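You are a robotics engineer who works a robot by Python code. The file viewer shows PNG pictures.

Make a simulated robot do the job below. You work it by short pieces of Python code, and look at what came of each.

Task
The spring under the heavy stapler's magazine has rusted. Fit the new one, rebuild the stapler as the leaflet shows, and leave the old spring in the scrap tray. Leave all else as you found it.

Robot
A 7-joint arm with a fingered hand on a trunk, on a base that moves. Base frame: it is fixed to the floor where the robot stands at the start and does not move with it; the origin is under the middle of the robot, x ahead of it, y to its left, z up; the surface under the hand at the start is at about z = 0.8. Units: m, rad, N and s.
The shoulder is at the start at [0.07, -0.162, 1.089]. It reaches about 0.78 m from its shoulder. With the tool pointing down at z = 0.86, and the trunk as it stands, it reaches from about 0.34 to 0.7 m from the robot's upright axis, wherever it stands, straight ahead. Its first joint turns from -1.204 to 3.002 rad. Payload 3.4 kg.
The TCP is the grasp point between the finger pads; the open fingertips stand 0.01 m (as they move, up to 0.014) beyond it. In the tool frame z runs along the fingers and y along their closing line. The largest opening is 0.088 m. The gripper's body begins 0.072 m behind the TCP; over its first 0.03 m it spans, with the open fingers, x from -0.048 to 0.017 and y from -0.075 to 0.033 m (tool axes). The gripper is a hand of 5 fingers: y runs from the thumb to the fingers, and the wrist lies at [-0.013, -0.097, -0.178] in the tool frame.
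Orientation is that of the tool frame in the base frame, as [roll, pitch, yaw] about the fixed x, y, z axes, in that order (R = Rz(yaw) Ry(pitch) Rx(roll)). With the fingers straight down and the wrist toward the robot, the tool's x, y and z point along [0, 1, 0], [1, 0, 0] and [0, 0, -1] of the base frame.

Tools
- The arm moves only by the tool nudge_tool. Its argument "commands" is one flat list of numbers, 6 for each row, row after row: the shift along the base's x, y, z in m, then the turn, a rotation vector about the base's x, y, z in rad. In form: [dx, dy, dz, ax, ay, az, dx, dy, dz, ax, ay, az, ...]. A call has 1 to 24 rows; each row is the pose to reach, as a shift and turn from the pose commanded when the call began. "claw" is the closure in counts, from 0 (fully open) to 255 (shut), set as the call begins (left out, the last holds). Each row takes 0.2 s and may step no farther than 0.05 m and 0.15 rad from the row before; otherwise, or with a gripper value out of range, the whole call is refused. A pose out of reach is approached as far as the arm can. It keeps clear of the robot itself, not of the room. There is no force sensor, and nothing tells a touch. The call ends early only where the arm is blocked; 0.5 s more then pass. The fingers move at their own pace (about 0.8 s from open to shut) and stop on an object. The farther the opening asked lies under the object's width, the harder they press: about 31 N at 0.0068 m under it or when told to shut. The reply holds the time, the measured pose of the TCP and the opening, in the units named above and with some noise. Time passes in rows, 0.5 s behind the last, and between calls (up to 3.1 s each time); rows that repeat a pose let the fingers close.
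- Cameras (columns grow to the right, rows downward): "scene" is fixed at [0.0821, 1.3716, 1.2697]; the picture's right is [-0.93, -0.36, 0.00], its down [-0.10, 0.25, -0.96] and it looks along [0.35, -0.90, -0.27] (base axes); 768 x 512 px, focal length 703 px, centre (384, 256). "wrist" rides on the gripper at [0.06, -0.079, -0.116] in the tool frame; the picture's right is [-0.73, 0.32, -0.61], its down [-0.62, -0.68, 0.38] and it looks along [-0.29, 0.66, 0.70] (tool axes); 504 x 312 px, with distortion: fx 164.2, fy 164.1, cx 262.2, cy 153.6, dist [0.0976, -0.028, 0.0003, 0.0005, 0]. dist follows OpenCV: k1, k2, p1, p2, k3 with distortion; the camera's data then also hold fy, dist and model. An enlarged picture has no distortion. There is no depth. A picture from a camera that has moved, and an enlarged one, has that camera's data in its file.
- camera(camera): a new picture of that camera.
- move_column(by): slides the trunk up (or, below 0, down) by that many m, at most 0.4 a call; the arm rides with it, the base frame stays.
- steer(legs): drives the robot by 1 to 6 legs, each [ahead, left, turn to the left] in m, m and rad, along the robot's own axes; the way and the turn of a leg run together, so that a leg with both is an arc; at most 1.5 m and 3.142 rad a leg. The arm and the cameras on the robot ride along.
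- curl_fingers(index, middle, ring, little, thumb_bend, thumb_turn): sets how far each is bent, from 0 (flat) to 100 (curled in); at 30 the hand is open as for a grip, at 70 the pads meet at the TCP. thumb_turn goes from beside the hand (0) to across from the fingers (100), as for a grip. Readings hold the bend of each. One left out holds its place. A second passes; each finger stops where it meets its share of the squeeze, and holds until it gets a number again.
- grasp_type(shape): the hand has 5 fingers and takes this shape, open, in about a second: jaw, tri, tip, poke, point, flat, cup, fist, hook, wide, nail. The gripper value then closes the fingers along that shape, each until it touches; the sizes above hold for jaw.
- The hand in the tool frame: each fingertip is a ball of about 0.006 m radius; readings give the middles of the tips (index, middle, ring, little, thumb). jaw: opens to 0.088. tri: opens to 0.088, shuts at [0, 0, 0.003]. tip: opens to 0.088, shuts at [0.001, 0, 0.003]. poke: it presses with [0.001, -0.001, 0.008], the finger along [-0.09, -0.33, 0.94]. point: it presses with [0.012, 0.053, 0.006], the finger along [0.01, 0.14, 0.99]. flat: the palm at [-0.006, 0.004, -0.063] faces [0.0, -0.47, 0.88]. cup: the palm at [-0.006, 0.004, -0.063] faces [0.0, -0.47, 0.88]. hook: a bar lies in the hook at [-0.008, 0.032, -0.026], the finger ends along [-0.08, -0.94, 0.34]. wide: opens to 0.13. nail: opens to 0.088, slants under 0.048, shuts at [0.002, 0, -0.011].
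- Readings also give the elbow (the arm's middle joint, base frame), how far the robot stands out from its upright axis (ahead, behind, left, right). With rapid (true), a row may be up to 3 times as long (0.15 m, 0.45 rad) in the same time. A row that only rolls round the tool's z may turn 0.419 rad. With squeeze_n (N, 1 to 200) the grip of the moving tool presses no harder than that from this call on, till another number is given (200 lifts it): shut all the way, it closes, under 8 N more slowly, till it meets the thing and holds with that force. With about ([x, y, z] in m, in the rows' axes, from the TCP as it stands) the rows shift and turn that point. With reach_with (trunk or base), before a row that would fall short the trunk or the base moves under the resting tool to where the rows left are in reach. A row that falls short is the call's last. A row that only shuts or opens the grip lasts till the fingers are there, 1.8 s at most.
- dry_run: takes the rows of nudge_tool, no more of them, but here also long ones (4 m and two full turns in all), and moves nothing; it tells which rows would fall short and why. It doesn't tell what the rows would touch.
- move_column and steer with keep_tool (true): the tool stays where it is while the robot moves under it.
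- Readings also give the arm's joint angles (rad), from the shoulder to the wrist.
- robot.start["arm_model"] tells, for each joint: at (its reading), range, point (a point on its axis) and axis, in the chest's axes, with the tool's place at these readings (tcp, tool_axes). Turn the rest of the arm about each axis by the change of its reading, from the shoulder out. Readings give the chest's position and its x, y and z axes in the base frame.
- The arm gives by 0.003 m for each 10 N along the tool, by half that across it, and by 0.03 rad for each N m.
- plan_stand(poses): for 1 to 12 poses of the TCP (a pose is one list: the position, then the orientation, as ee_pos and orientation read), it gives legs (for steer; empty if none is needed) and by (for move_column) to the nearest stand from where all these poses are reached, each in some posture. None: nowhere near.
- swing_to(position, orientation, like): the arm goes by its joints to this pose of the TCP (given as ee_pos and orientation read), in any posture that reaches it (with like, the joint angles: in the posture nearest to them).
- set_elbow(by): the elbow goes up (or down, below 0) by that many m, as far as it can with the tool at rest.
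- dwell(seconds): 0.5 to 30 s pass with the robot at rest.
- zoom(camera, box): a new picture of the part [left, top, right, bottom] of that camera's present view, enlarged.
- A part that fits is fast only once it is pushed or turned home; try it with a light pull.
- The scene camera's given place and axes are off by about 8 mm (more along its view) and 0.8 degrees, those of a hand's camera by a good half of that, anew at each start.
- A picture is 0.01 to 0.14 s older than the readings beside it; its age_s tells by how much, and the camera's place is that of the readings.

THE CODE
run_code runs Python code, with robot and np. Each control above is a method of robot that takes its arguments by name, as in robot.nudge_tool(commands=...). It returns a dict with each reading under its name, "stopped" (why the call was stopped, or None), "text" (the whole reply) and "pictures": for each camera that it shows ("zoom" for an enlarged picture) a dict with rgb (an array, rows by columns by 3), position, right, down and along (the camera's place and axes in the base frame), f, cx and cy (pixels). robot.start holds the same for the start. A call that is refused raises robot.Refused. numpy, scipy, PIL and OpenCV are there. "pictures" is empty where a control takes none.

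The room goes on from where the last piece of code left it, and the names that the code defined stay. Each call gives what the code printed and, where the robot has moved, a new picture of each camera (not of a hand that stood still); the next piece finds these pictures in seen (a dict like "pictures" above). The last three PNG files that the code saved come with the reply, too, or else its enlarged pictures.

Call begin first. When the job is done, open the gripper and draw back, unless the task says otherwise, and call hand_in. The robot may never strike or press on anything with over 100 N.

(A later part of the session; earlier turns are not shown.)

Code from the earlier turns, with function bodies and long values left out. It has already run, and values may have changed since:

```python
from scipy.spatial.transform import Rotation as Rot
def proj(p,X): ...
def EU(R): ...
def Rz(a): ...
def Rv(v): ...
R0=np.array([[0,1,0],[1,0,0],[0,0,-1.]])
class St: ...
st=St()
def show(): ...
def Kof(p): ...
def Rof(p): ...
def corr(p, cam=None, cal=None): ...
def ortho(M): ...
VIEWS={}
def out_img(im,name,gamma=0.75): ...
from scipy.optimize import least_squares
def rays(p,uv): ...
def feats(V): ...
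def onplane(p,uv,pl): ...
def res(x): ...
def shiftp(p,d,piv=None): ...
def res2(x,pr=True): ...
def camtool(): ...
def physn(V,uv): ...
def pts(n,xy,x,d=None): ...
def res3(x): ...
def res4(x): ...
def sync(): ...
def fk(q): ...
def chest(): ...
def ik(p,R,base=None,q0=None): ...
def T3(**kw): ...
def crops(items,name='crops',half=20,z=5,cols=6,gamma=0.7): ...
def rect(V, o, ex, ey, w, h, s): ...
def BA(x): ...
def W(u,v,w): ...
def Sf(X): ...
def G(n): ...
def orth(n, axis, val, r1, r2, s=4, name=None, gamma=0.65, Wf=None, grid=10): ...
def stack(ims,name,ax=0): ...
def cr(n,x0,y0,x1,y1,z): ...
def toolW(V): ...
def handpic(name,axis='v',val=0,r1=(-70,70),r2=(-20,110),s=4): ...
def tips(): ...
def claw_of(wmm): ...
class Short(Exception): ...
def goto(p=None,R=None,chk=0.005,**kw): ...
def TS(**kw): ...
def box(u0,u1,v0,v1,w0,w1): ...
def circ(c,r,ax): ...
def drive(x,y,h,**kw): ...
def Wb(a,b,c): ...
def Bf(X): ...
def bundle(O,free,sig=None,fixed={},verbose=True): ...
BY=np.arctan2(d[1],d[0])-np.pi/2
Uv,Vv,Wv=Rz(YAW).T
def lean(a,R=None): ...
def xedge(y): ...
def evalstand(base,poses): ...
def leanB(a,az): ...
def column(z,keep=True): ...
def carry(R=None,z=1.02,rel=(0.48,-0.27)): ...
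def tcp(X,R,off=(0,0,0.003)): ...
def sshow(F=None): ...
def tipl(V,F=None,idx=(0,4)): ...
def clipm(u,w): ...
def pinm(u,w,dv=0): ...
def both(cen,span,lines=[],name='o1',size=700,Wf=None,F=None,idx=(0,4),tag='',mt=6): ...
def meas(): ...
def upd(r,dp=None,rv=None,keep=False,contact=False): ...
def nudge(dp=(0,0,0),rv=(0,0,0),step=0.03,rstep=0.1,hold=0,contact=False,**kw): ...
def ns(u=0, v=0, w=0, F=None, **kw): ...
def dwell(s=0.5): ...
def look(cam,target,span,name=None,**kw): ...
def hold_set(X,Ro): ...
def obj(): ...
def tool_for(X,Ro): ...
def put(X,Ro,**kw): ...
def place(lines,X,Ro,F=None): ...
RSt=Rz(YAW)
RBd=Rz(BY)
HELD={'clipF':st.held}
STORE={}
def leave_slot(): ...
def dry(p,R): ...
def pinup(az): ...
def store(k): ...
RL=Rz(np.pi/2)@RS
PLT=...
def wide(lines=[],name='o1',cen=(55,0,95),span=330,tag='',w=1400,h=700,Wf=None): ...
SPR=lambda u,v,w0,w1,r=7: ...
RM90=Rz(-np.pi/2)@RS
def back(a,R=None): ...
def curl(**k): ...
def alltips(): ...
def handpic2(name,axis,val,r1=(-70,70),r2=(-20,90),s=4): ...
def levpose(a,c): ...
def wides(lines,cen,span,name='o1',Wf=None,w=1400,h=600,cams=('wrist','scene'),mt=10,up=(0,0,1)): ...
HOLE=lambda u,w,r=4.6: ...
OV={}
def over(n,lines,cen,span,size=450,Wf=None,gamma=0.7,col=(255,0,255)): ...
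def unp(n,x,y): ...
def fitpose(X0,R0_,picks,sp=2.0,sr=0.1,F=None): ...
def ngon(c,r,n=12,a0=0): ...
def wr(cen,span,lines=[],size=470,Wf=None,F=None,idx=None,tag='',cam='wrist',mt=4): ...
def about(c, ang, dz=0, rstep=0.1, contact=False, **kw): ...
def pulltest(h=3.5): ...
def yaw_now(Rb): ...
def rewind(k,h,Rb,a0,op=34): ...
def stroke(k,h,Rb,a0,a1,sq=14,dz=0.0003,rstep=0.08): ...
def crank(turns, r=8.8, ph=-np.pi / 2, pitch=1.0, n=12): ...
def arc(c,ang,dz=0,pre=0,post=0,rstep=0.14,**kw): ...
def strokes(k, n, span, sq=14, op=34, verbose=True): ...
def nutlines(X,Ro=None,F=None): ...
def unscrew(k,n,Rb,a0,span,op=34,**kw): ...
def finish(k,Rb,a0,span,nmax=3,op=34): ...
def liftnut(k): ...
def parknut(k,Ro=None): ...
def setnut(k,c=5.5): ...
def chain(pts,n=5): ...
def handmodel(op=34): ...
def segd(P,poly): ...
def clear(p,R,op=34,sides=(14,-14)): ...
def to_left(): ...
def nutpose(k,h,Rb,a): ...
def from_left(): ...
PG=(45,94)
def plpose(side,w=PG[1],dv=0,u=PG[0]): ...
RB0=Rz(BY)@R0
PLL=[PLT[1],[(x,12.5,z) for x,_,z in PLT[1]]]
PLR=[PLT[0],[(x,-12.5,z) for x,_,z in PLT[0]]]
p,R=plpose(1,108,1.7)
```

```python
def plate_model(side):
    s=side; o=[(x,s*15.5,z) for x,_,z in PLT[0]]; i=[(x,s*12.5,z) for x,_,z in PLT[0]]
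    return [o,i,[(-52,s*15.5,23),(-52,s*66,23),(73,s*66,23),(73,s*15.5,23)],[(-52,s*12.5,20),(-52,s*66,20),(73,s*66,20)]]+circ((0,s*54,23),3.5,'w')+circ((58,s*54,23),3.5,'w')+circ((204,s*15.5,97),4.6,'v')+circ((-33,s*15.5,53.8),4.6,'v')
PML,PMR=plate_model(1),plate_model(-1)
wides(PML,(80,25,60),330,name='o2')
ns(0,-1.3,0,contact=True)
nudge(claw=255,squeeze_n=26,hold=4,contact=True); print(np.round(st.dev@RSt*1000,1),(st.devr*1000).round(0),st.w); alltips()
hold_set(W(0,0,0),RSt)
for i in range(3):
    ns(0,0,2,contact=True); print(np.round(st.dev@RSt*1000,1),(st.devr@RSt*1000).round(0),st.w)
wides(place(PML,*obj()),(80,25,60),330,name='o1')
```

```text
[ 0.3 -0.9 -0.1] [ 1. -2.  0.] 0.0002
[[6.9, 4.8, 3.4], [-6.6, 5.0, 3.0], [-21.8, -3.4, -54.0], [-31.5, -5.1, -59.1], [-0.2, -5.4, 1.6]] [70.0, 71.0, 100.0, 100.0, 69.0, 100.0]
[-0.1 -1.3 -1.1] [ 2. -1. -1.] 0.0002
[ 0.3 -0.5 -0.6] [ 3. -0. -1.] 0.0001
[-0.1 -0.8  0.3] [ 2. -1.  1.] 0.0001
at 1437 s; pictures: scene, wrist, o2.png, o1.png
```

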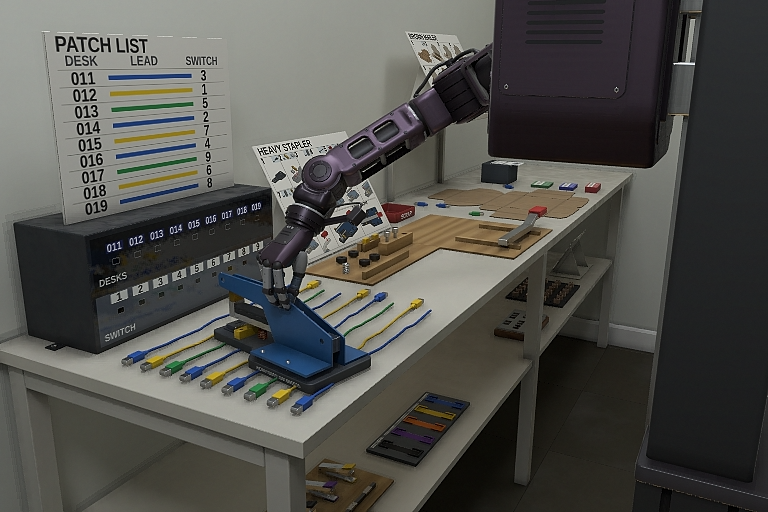

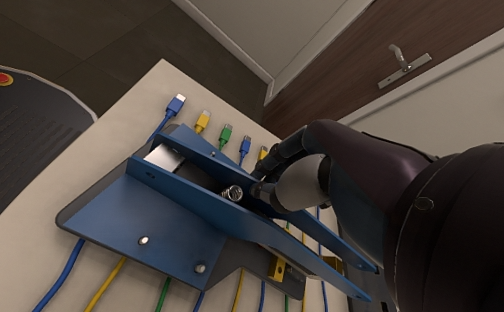

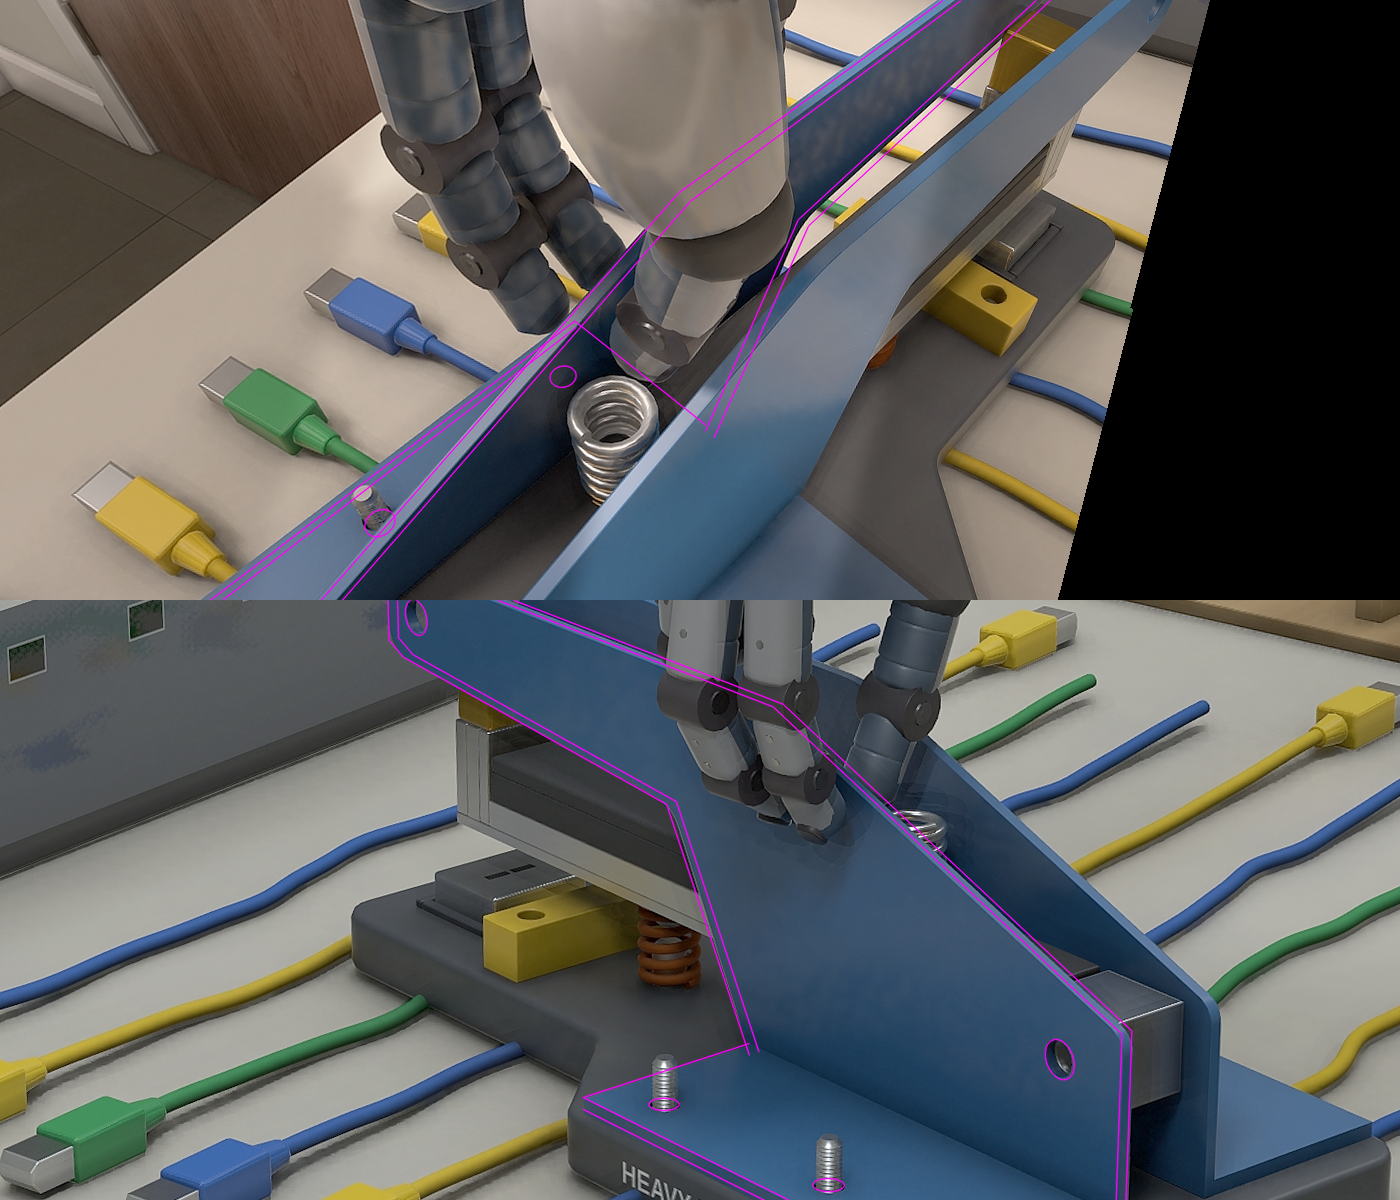

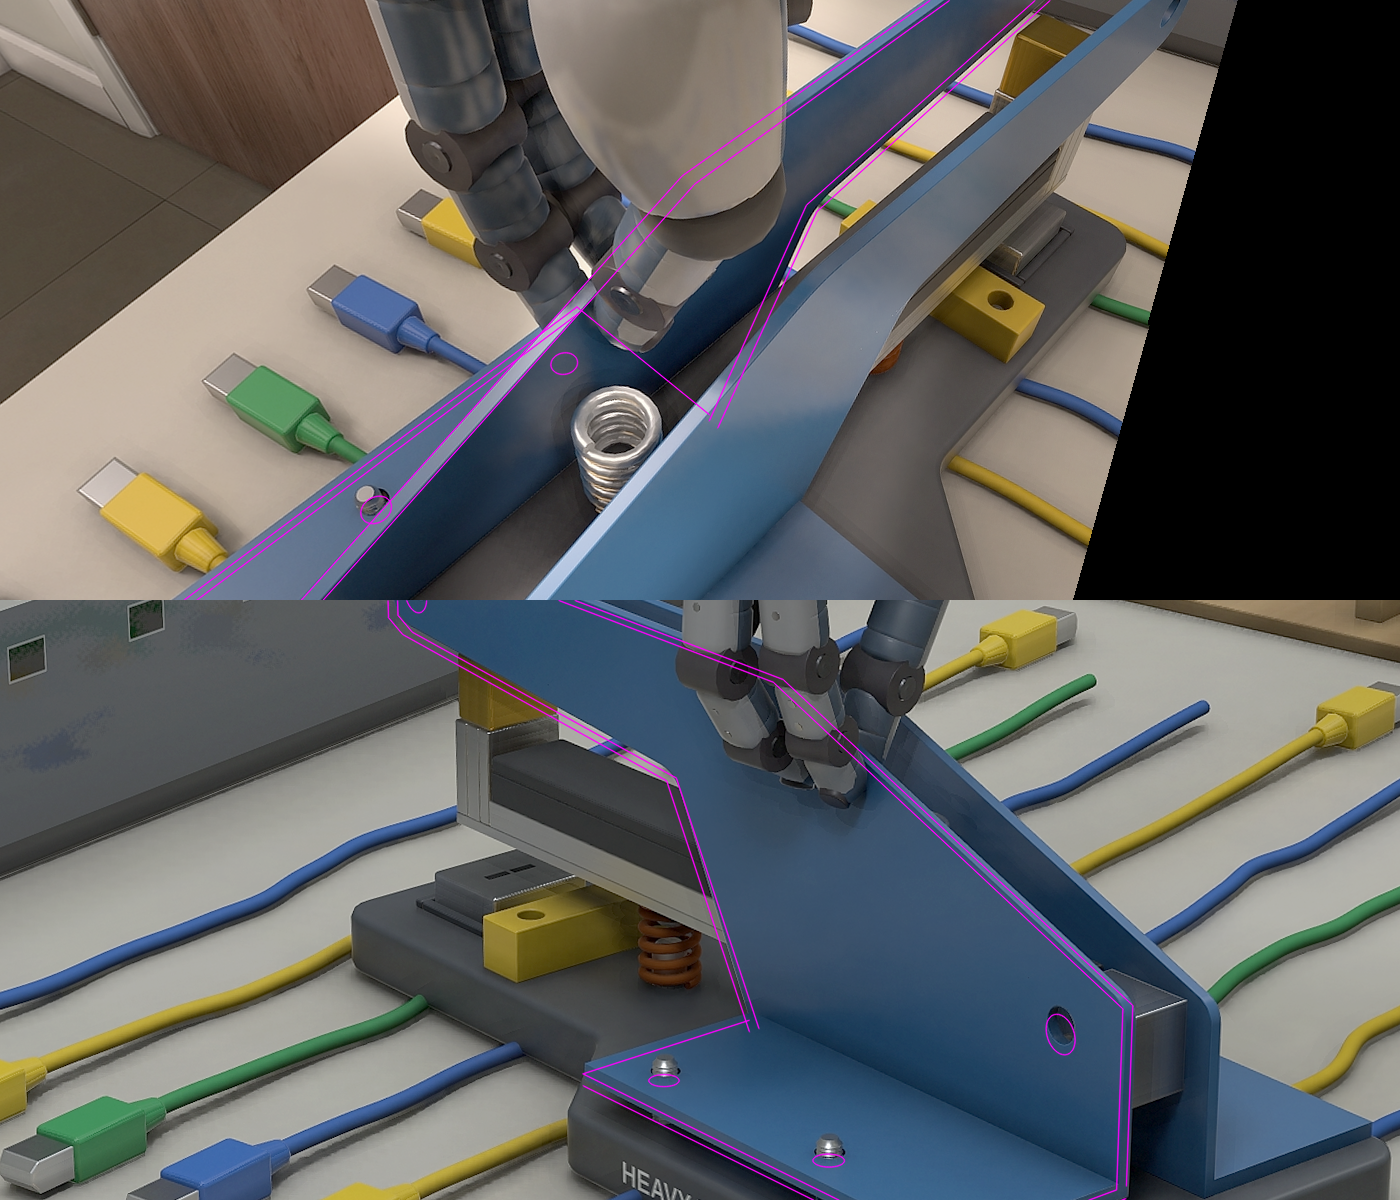

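```python
ns(0,1.0,0,contact=True)
for i in range(3):
    ns(0,0.3,3,contact=True); print(np.round(st.dev@RSt*1000,1),(st.devr@RSt*1000).round(0),st.w)
ns(0,4,1,contact=True); print(np.round(st.dev@RSt*1000,1))
ns(0,14,4,step=0.004,contact=True); print(np.round(st.dev@RSt*1000,1))
wides(place(PML,*obj()),(80,40,75),380,name='o1',h=700)
```

```text
[-0.  -0.6  0.3] [ 2. -2. -1.] 0.0001
[-0.4  0.7  0.9] [ 2. -3. -1.] 0.0001
[0.7 0.  0.7] [ 1. -2.  1.] 0.0001
[ 0.1 -1.5  0.5]
[ 0.6 -0.9  0.7]
at 1442 s; pictures: scene, wrist, o1.png
```

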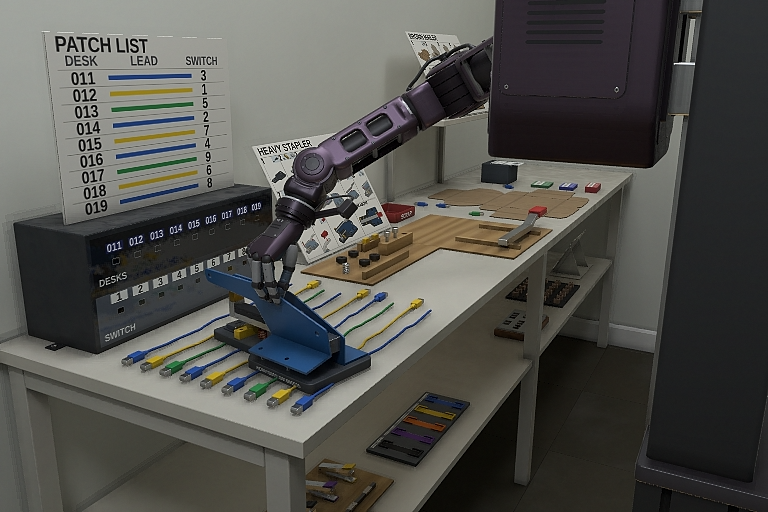

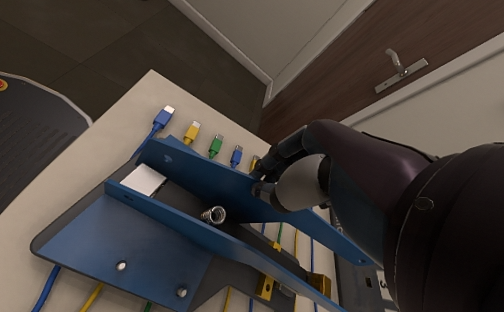

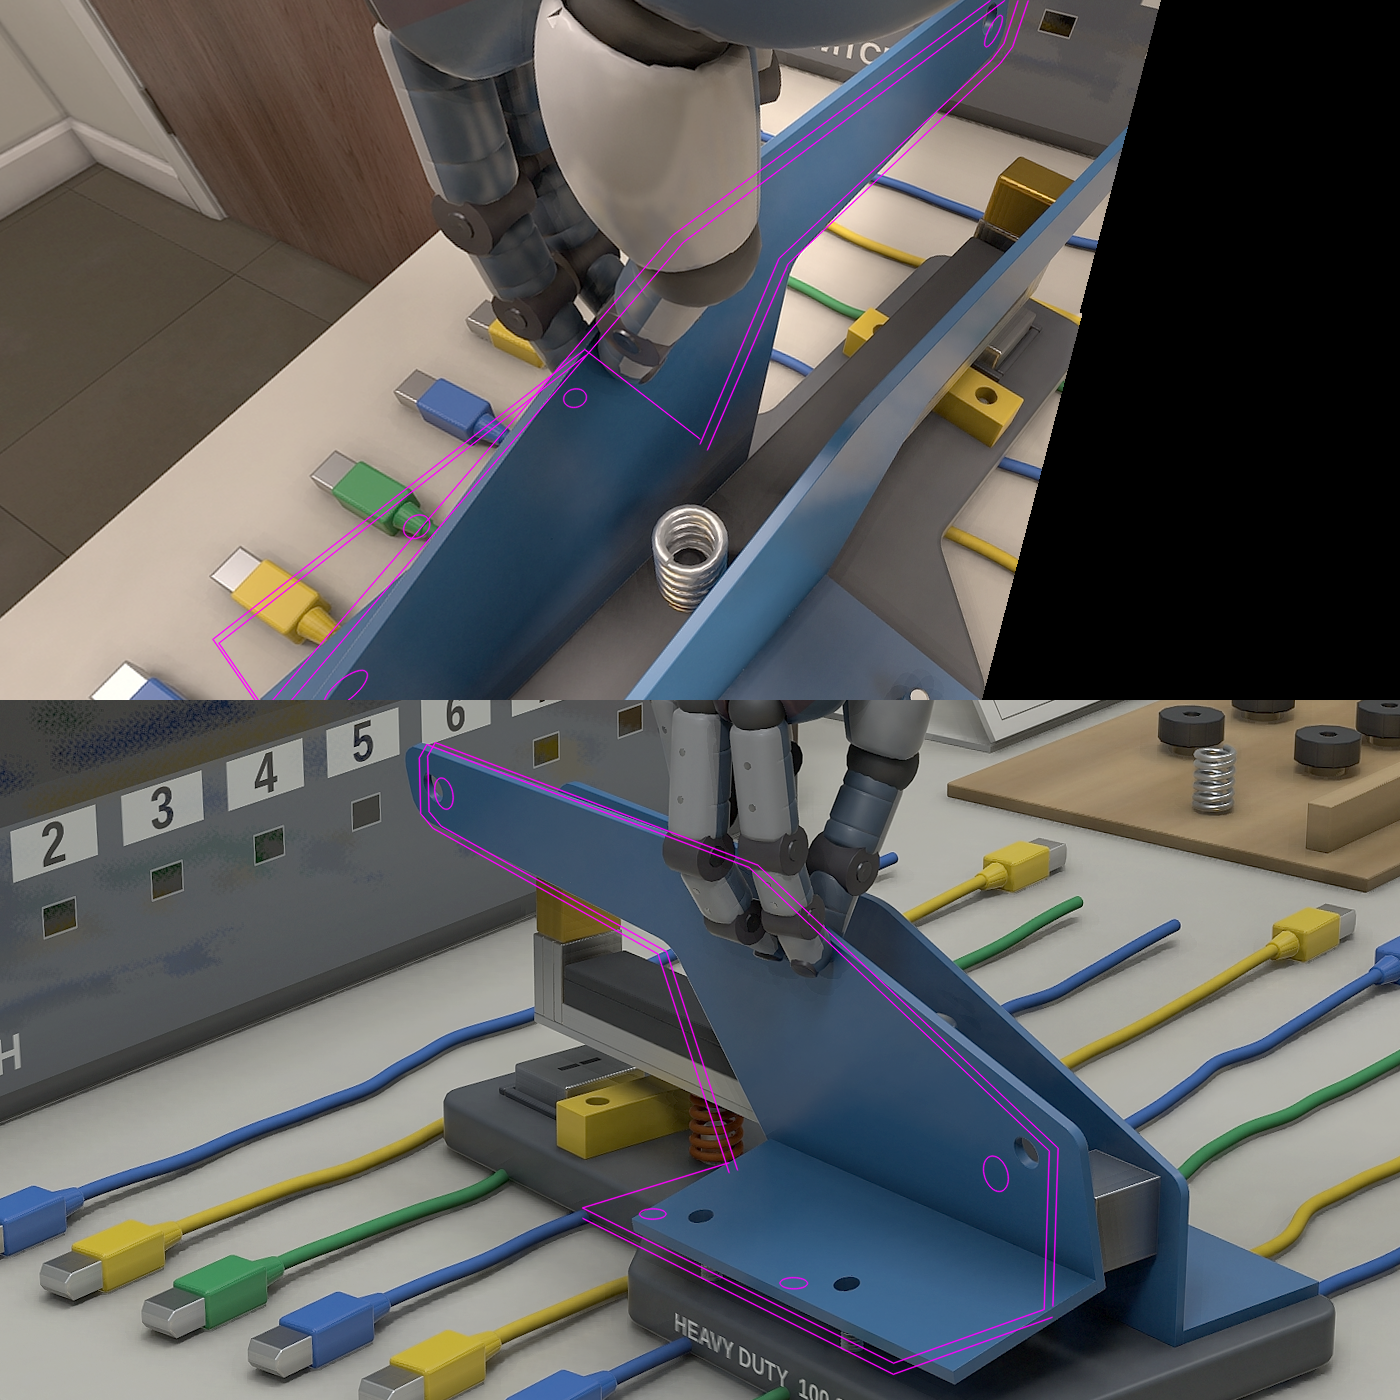

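```python
pk=[((204,15.5,97),'sceneW',(435,92)),((-33,15.5,53.8),'sceneW',(1026,452)),((58,54,23),'sceneW',(701,516)),((0,54,23),'sceneW',(846,584)),((-52,66,23),'sceneW',(957,670)),((73,66,23),'sceneW',(633,519)),((204,12.5,97),'wristW',(990,20))]
X,Ro=fitpose(*obj(),pk,sp=30,sr=1); hold_set(X,Ro)
gp=(Ro.T@(st.p+st.R@np.array([0,0,0.0025])-X))*1000; print('grip in plate',gp.round(1))
alltips()
t=np.array(st.r['fingertips']); print([(Ro.T@(st.p+st.R@x-X)*1000).round(1) for x in t[[0,1,4]]])
print('low inner corner',Sf(X+Ro@np.array([-52,12.5,20])/1000).round(1),Sf(X+Ro@np.array([73,12.5,20])/1000).round(1))
```

```text
shift [ -0.26 -20.72   7.81] rot deg [-12.39  -0.1    1.3 ] res mm [-0.56 -0.61  0.45  0.16  0.29 -0.05  0.42 -0.26 -0.82  0.07 -0.06  0.01 -0.12  0.57]
grip in plate [46.5 15.1 91.3]
[[8.0, 4.8, 3.4], [-8.1, 5.2, 3.1], [-21.3, -4.4, -55.1], [-31.5, -5.1, -59.1], [-0.3, -3.8, 0.6]] [70.0, 70.0, 100.0, 100.0, 69.0, 100.0]
[array([38.7, 20.1, 91.5]), array([54.8, 20.1, 91.8]), array([46.8, 10.9, 92.4])]
low inner corner [-52.6  14.5  44.7] [72.4 17.3 44.6]
at 1442 s; pictures: none, as the robot has not moved
```

```python
ns(0,15,8,step=0.004)
ns(0,10,25,step=0.008)
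c=st.p+st.R@np.array([0,0,0.0025]); Rq=Rv(Uv*0.23)@Rz(-0.022)@st.R; goto(tcp(c,Rq,(0,0,0.0025)),Rq,rstep=0.05)
dwell(1.0)
print(Sf(obj()[0]),np.degrees(Rot.from_matrix(obj()[1]@RSt.T).as_rotvec()@RSt))
wides(place(PML,*obj()),(80,70,115),380,name='o1',h=700); alltips()
```

```text
[-0.9905 45.1122 54.9232] [0.7863 0.0437 0.209 ]
[[5.9, 4.9, 2.9], [-8.1, 5.2, 3.1], [-21.3, -4.4, -55.1], [-31.5, -5.1, -59.1], [-0.4, -4.2, 1.1]] [70.0, 70.0, 100.0, 100.0, 69.0, 100.0]
at 1447 s; pictures: scene, wrist, o1.png
```

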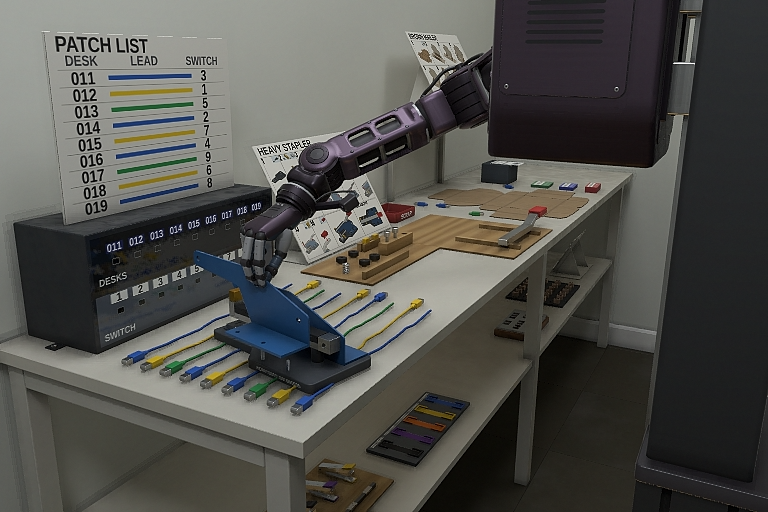

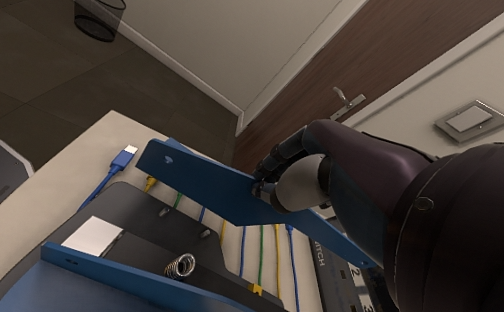

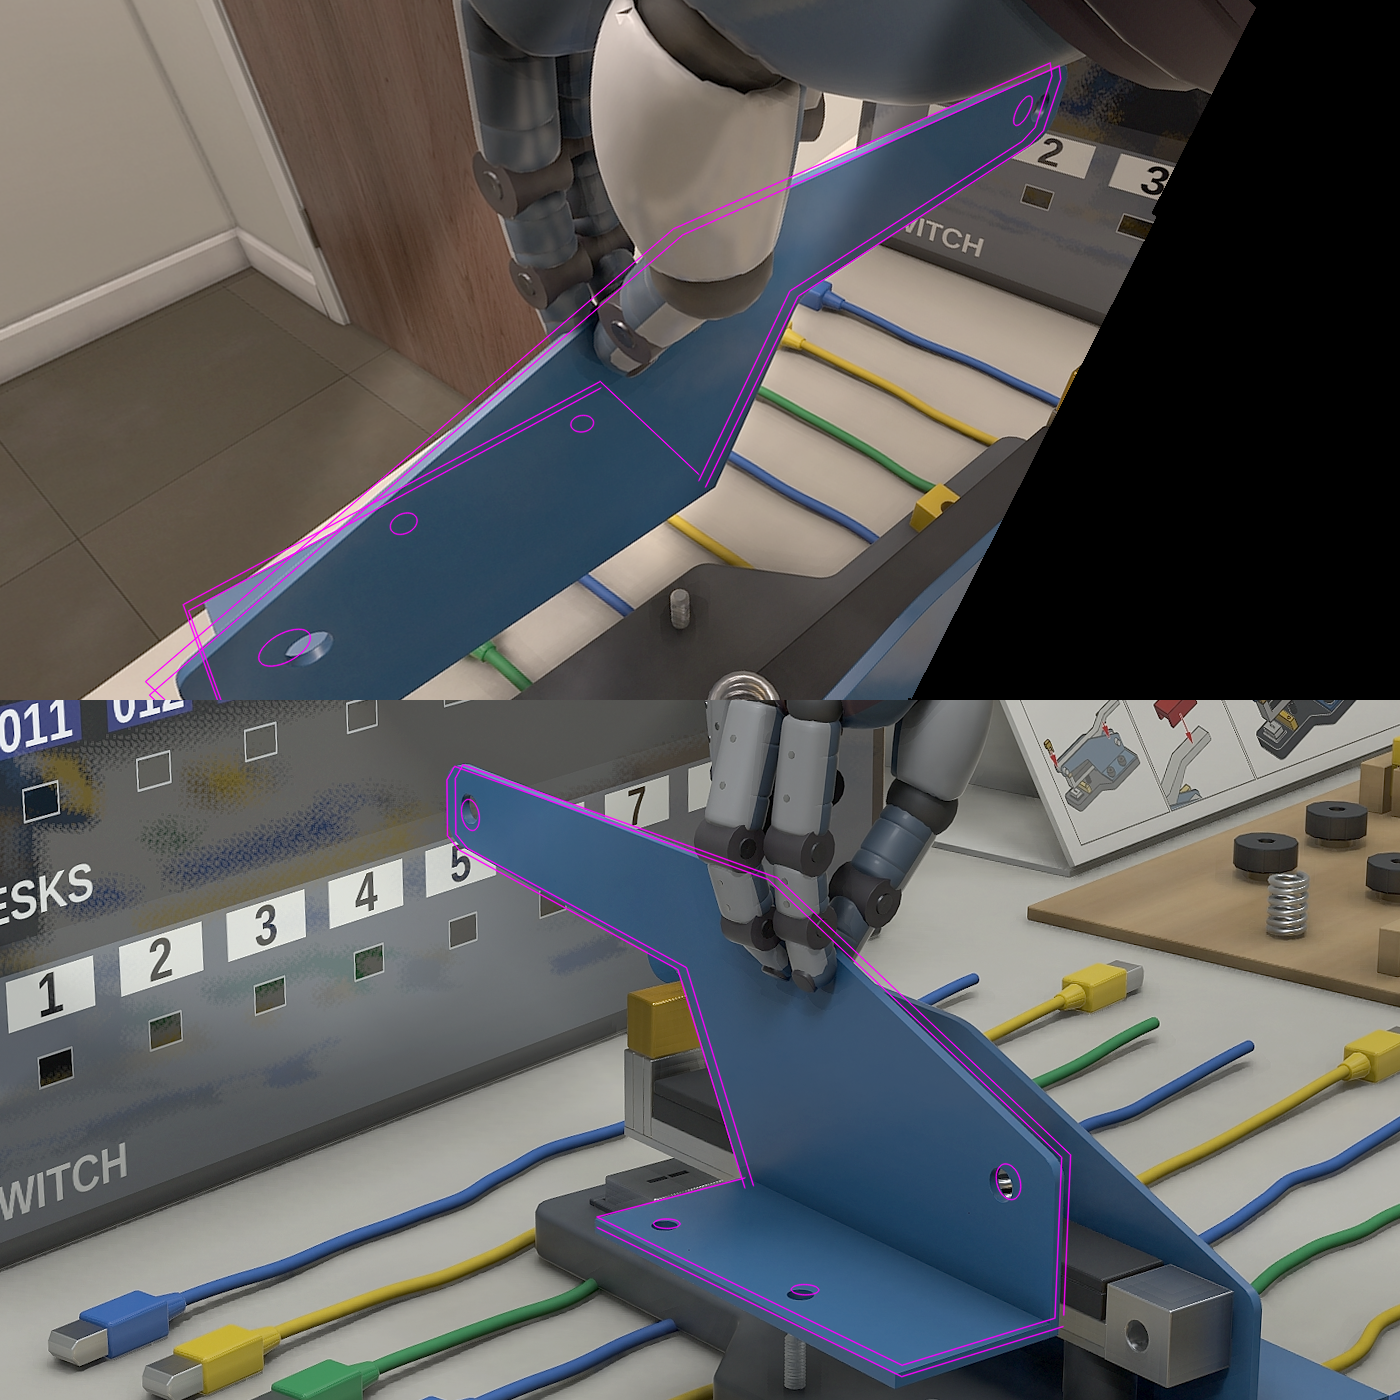

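```python
pk=[((204,15.5,97),'sceneW',(470,110)),((-33,15.5,53.8),'sceneW',(1003,484)),((58,54,23),'sceneW',(665,526)),((0,54,23),'sceneW',(800,595)),((-52,66,23),'sceneW',(896,677)),((73,66,23),'sceneW',(598,516)),((204,12.5,97),'wristW',(1040,110)),((-33,12.5,53.8),'wristW',(309,648))]
X,Ro=fitpose(*obj(),pk,sp=10,sr=0.2); hold_set(X,Ro); HELD['plL']=st.held
print(np.degrees(Rot.from_matrix(obj()[1]@RSt.T).as_rotvec()@RSt))
RpL=Rz(BY-np.pi/2); XpL=Wb(11,-198.5,-14); PST=(0.0,-0.26,-0.135,1.27)
print(evalstand(PST,[tool_for(XpL+[0,0,h],RpL) for h in (0,0.14)]))
ns(0,0,85,step=0.015)
nudge((0,0,0),(0,0,-1.35),rstep=0.06)
carry(z=1.04); show(); print(st.w)
```

```text
shift [ 3.26 -3.13 -0.4 ] rot deg [-2.9  -0.58 -0.91] res mm [-0.32 -0.28 -0.87 -0.06  0.33 -0.17  0.21 -0.23 -0.47 -0.65 -0.25  1.04  0.22 -0.08 -0.32  1.03]
[-2.1184 -0.5327 -0.6988]
[0.61, 0.42]
t 1455.8 p [0.5393 0.3192 1.0393] rpy [2.92, -0.008, 1.425] w 0.0 q [ 1.049  1.3   -1.501  2.149  0.316 -0.897  1.365] base [0.0938, 0.6432, -0.115] chest z 1.3275
0.0
at 1456 s; pictures: scene, wrist
```

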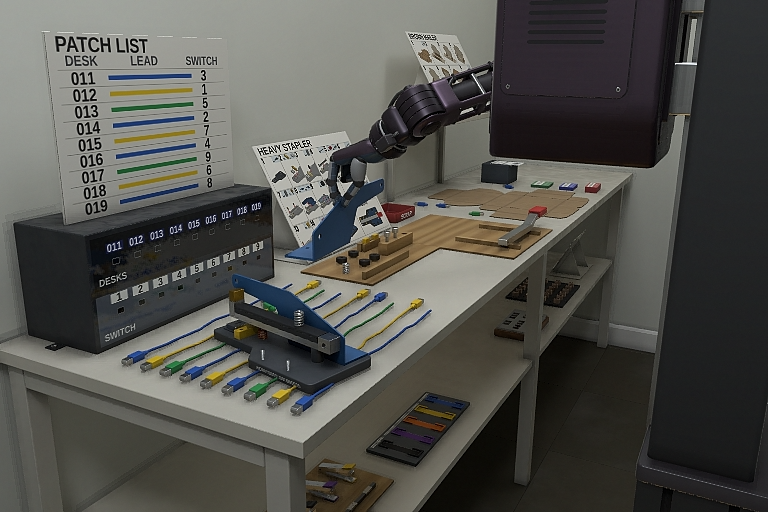

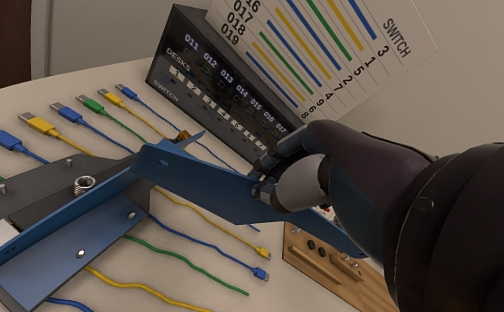

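```python
drive(*PST[:3]); column(PST[3]); print(st.w)
put(XpL+[0,0,0.13],RpL,step=0.02,rstep=0.05); put(XpL+[0,0,0.025],RpL,step=0.015)
wides(place(PML,*obj(),Bf),(35,-275,60),420,name='o1',Wf=Wb,h=650); show()
```

```text
0.0
t 1467.8 p [ 0.6332 -0.4322  0.9046] rpy [2.874, -0.016, 1.429] w 0.0 q [ 1.054  0.436 -1.482  1.267  0.236 -0.855  1.353] base [0.0015, -0.2674, -0.134] chest z 1.2721
at 1468 s; pictures: scene, wrist, o1.png
```

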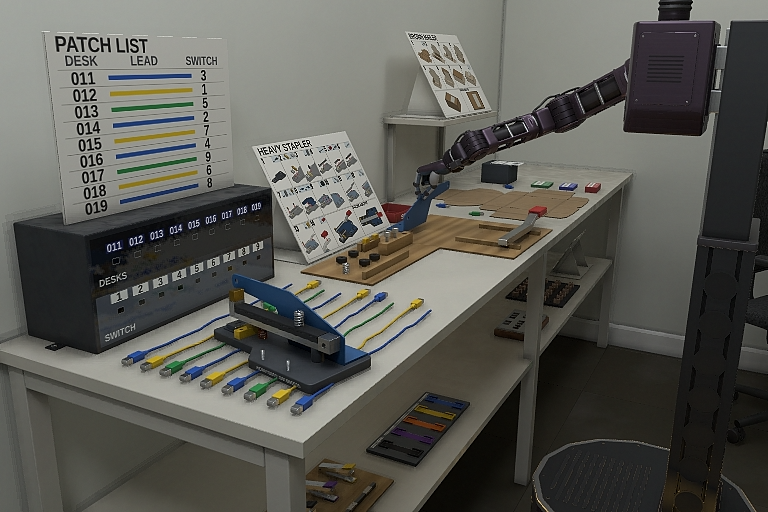

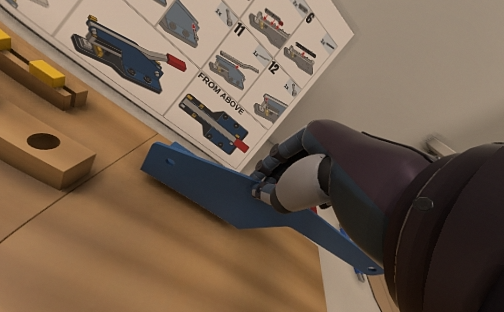

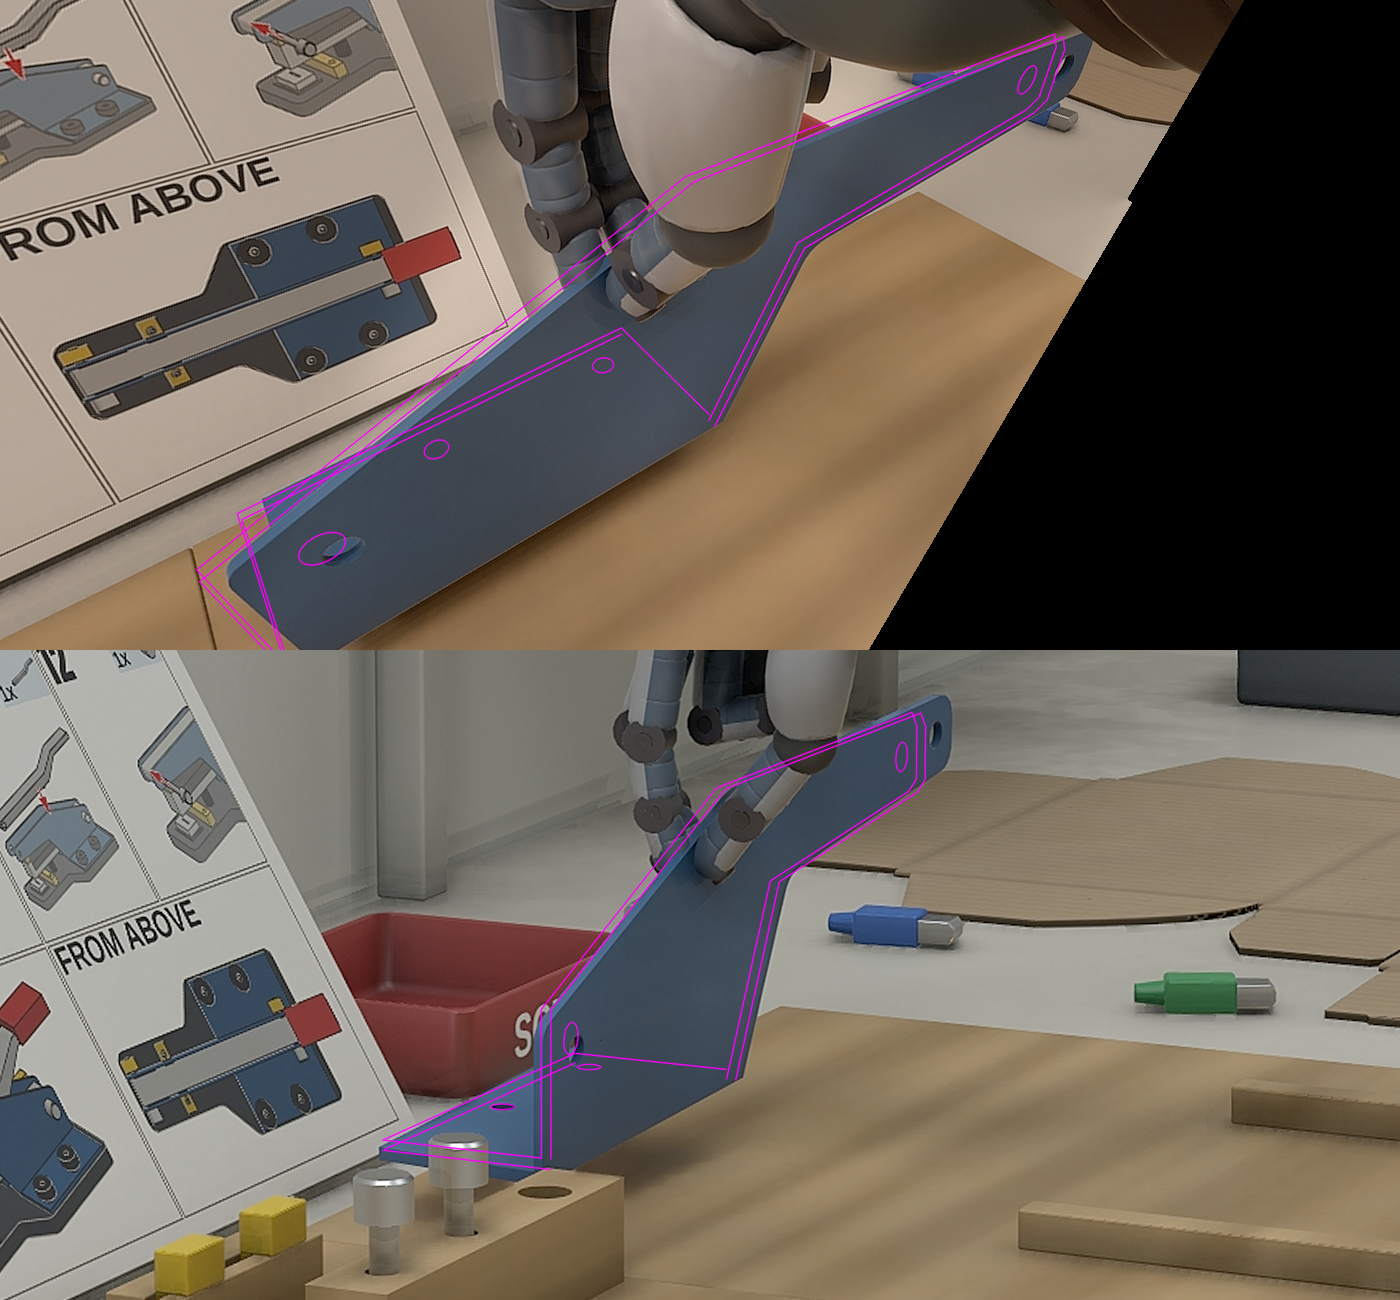

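```python
put(XpL+[0,0,0.007],RpL,step=0.005)
for i in range(6):
    ns(0,0,-1.5,contact=True); print(round(Bf(obj()[0])[2]+20,1),np.round(st.dev@RBd*1000,1),(st.devr@RBd*1000).round(0))
    if st.dev[2]>0.0015: break
wides(place(PML,*obj(),Bf),(35,-275,45),420,name='o1',Wf=Wb,h=650)
```

```text
12.3 [ 1.6 -0.5 -0.2] [ 2. -0.  1.]
10.8 [ 1.1 -0.8  0.7] [ 2. -3.  1.]
9.3 [ 1.1 -0.7  1.5] [ 2. -3.  1.]
7.8 [1.  0.3 1.4] [ 1.  4. -0.]
6.3 [ 1.2 -0.8  2.3] [-1.  4. -0.]
at 1472 s; pictures: scene, wrist, o1.png
```

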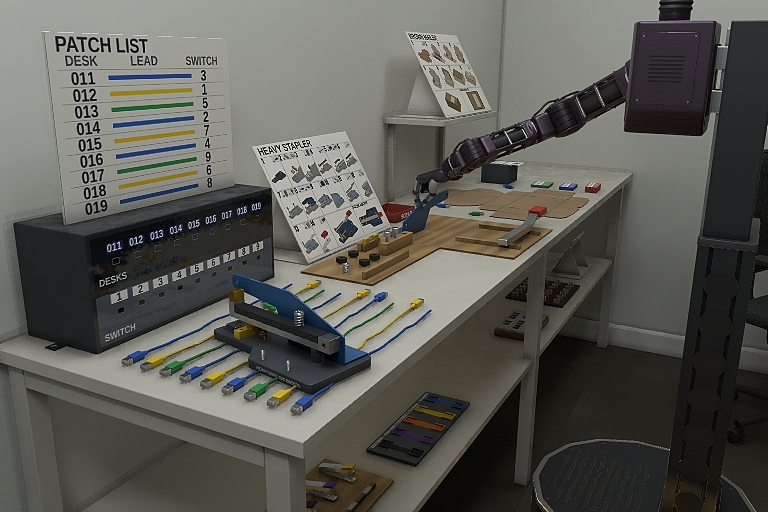

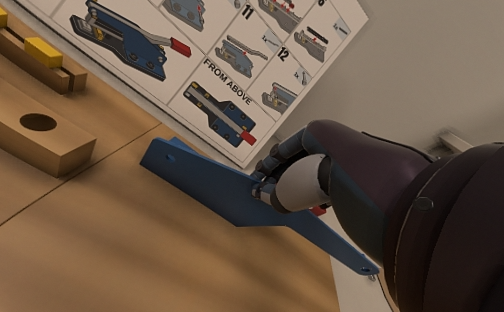

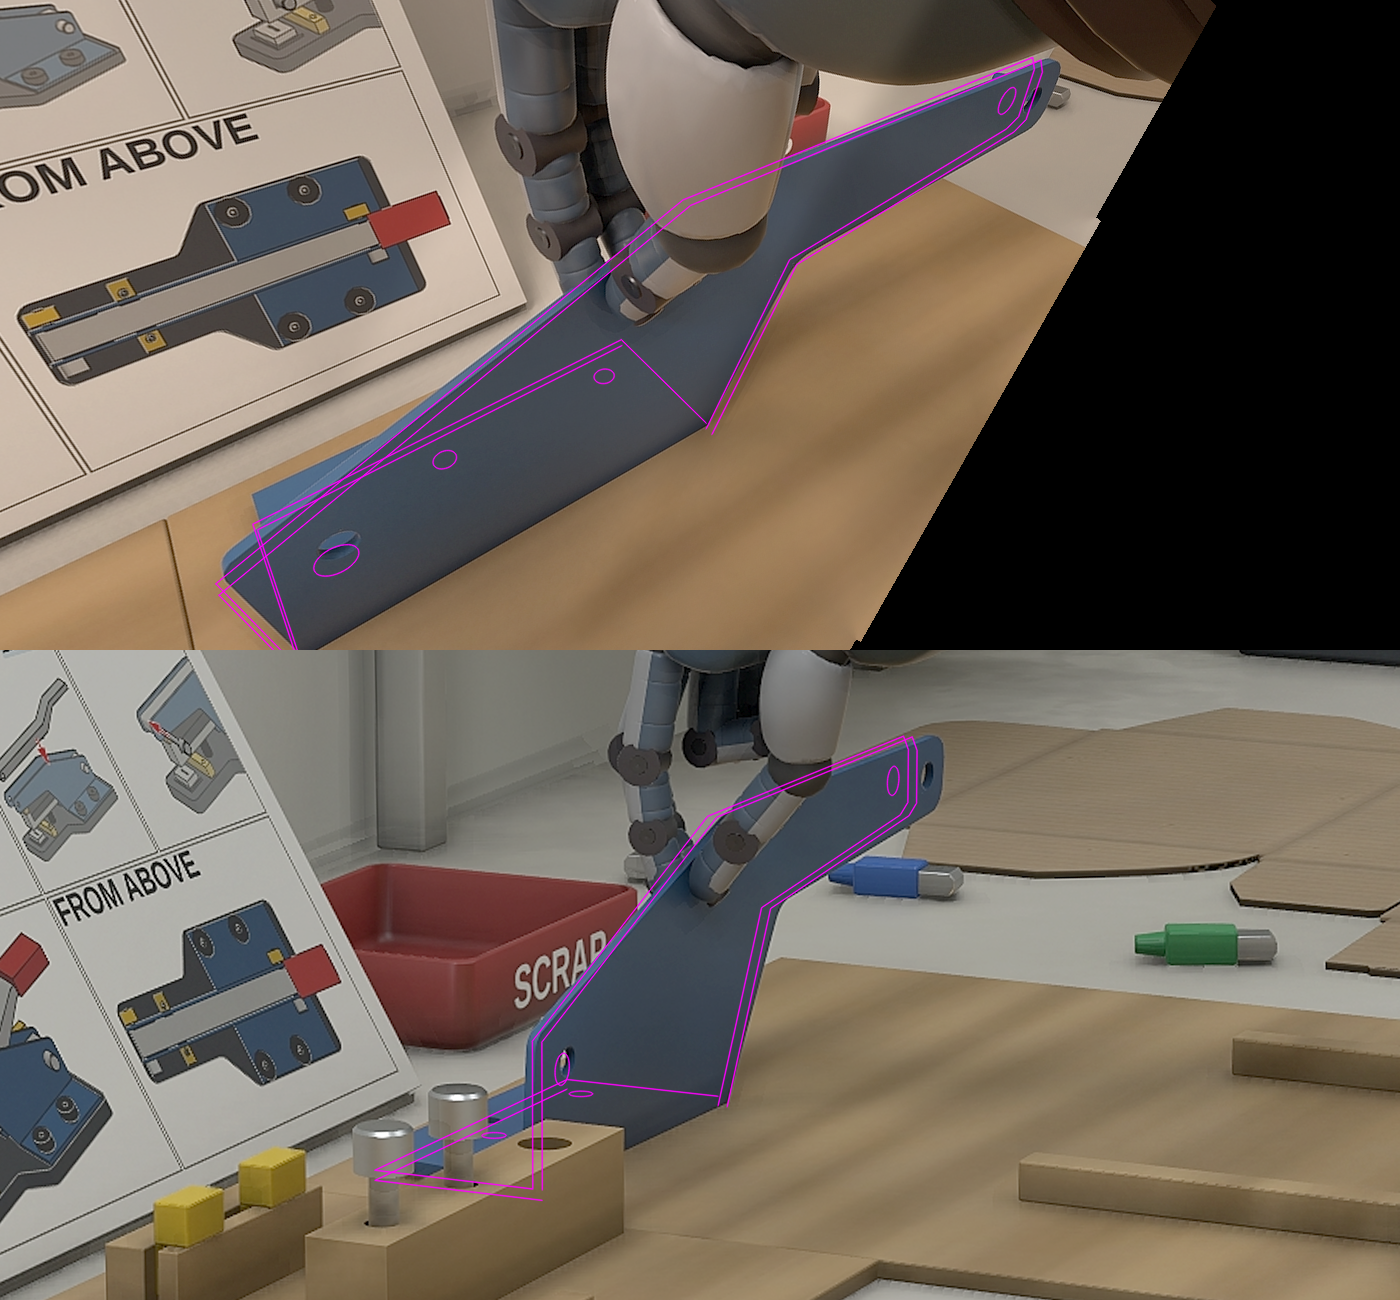

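```python
ns(0,0,1.2,contact=True); store('plL'); STORE['plL']['held']=st.held
nudge(claw=claw_of(18),hold=3)
ns(0,0,45,step=0.008)
wides(place(PML,XpL,RpL,Bf),(35,-275,55),420,name='o1',Wf=Wb,h=650)
```

```text
at 1476 s; pictures: scene, wrist, o1.png
```

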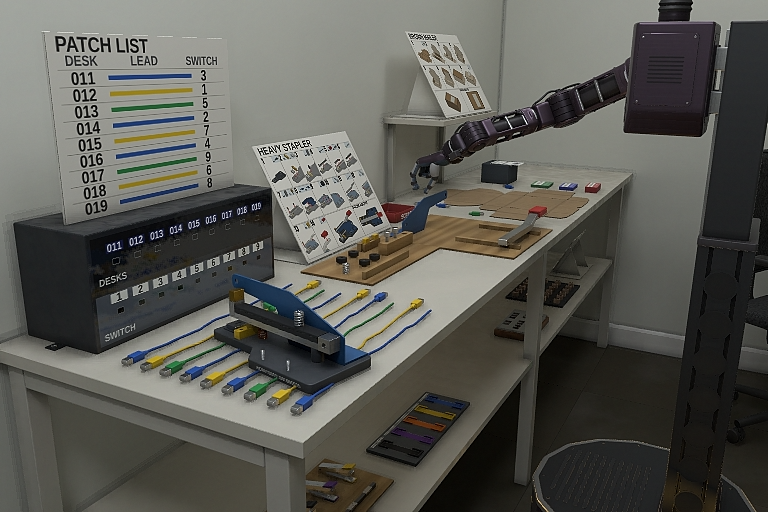

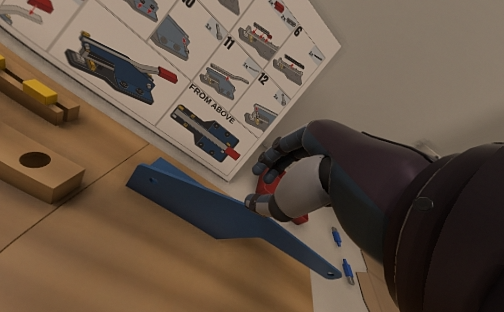

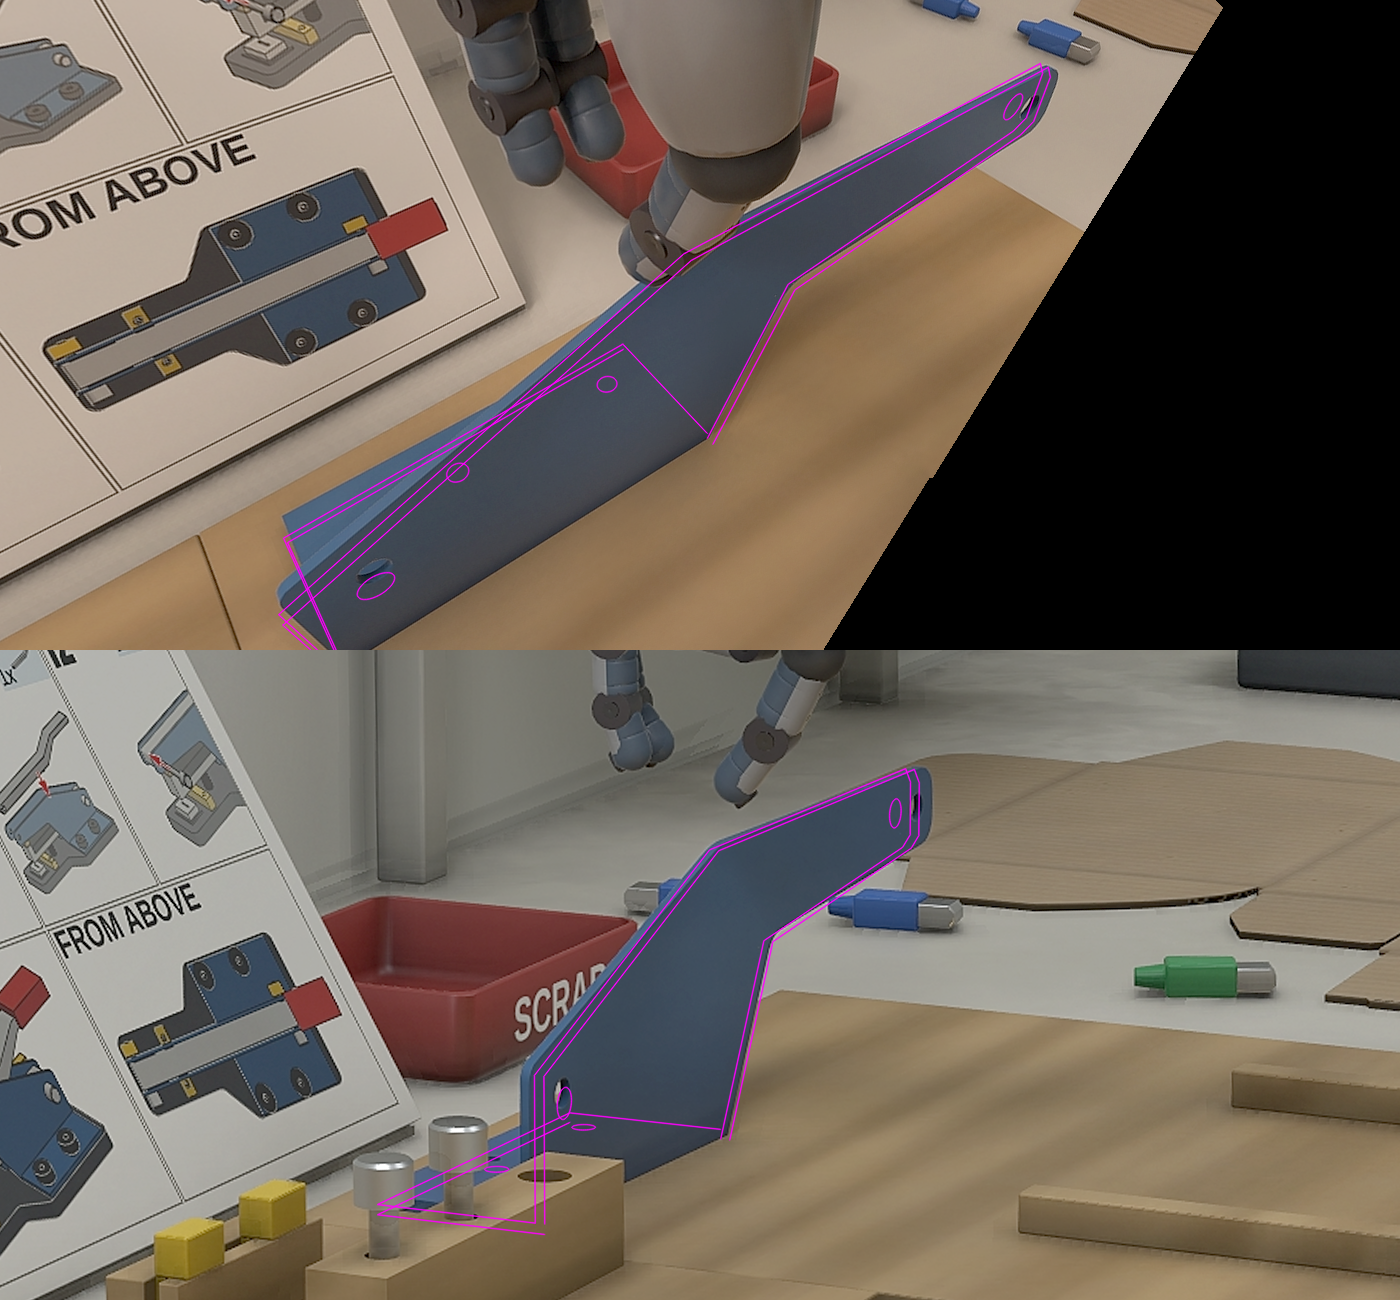

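```python
def fitflat(X0,R0_,picks):
    def pose(x): return X0+np.r_[x[:2],0]/1000, Rz(x[2])@R0_
    def f(x):
        X,Ro=pose(x); r=[]
        for m,n,xy in picks:
            V=G(n); Pw=X+Ro@np.array(m)/1000; uv=unp(n,*xy) if n in OV and not n.endswith('W') else np.array(xy,float)
            r.append((proj(V,Pw)[0]-uv)*np.linalg.norm(Pw-V['position'])/V['f']*1000)
        return np.concatenate(r+[[x[2]*0.1]])
    s=least_squares(f,np.zeros(3),x_scale=[1,1,.01]); print('flat shift',(np.r_[s.x[:2],0]@RBd).round(1),'deg',np.degrees(s.x[2]).round(2),'res',s.fun.round(1)); return pose(s.x)
STORE['plL']['rest']=fitflat(XpL,RpL,[((-33,12.5,53.8),'wristW',(375,574)),((204,12.5,97),'wristW',(1029,105)),((73,12.5,20),'wristW',(709,437)),((-52,66,23),'wristW',(283,515))])
goto(Wb(60,-470,200),Rz(BY)@R0)
look('wrist',Wb(185,-385,15),0.30,'TR1',w=900,h=900,maxt=6,savef=False)
a=orth('TR1','w',30,(90,300),(-490,-280),s=4,Wf=Wb,grid=20)
stack([a,VIEWS['TR1']['rgb']],'o1',1)
```

```text
flat shift [ 5.3 -0.9  0. ] deg -1.84 res [ 0.1 -0.5 -1.3  2.2  0.3 -0.3  0.9  0.3 -0. ]
at 1479 s; pictures: scene, wrist, o1.png
```

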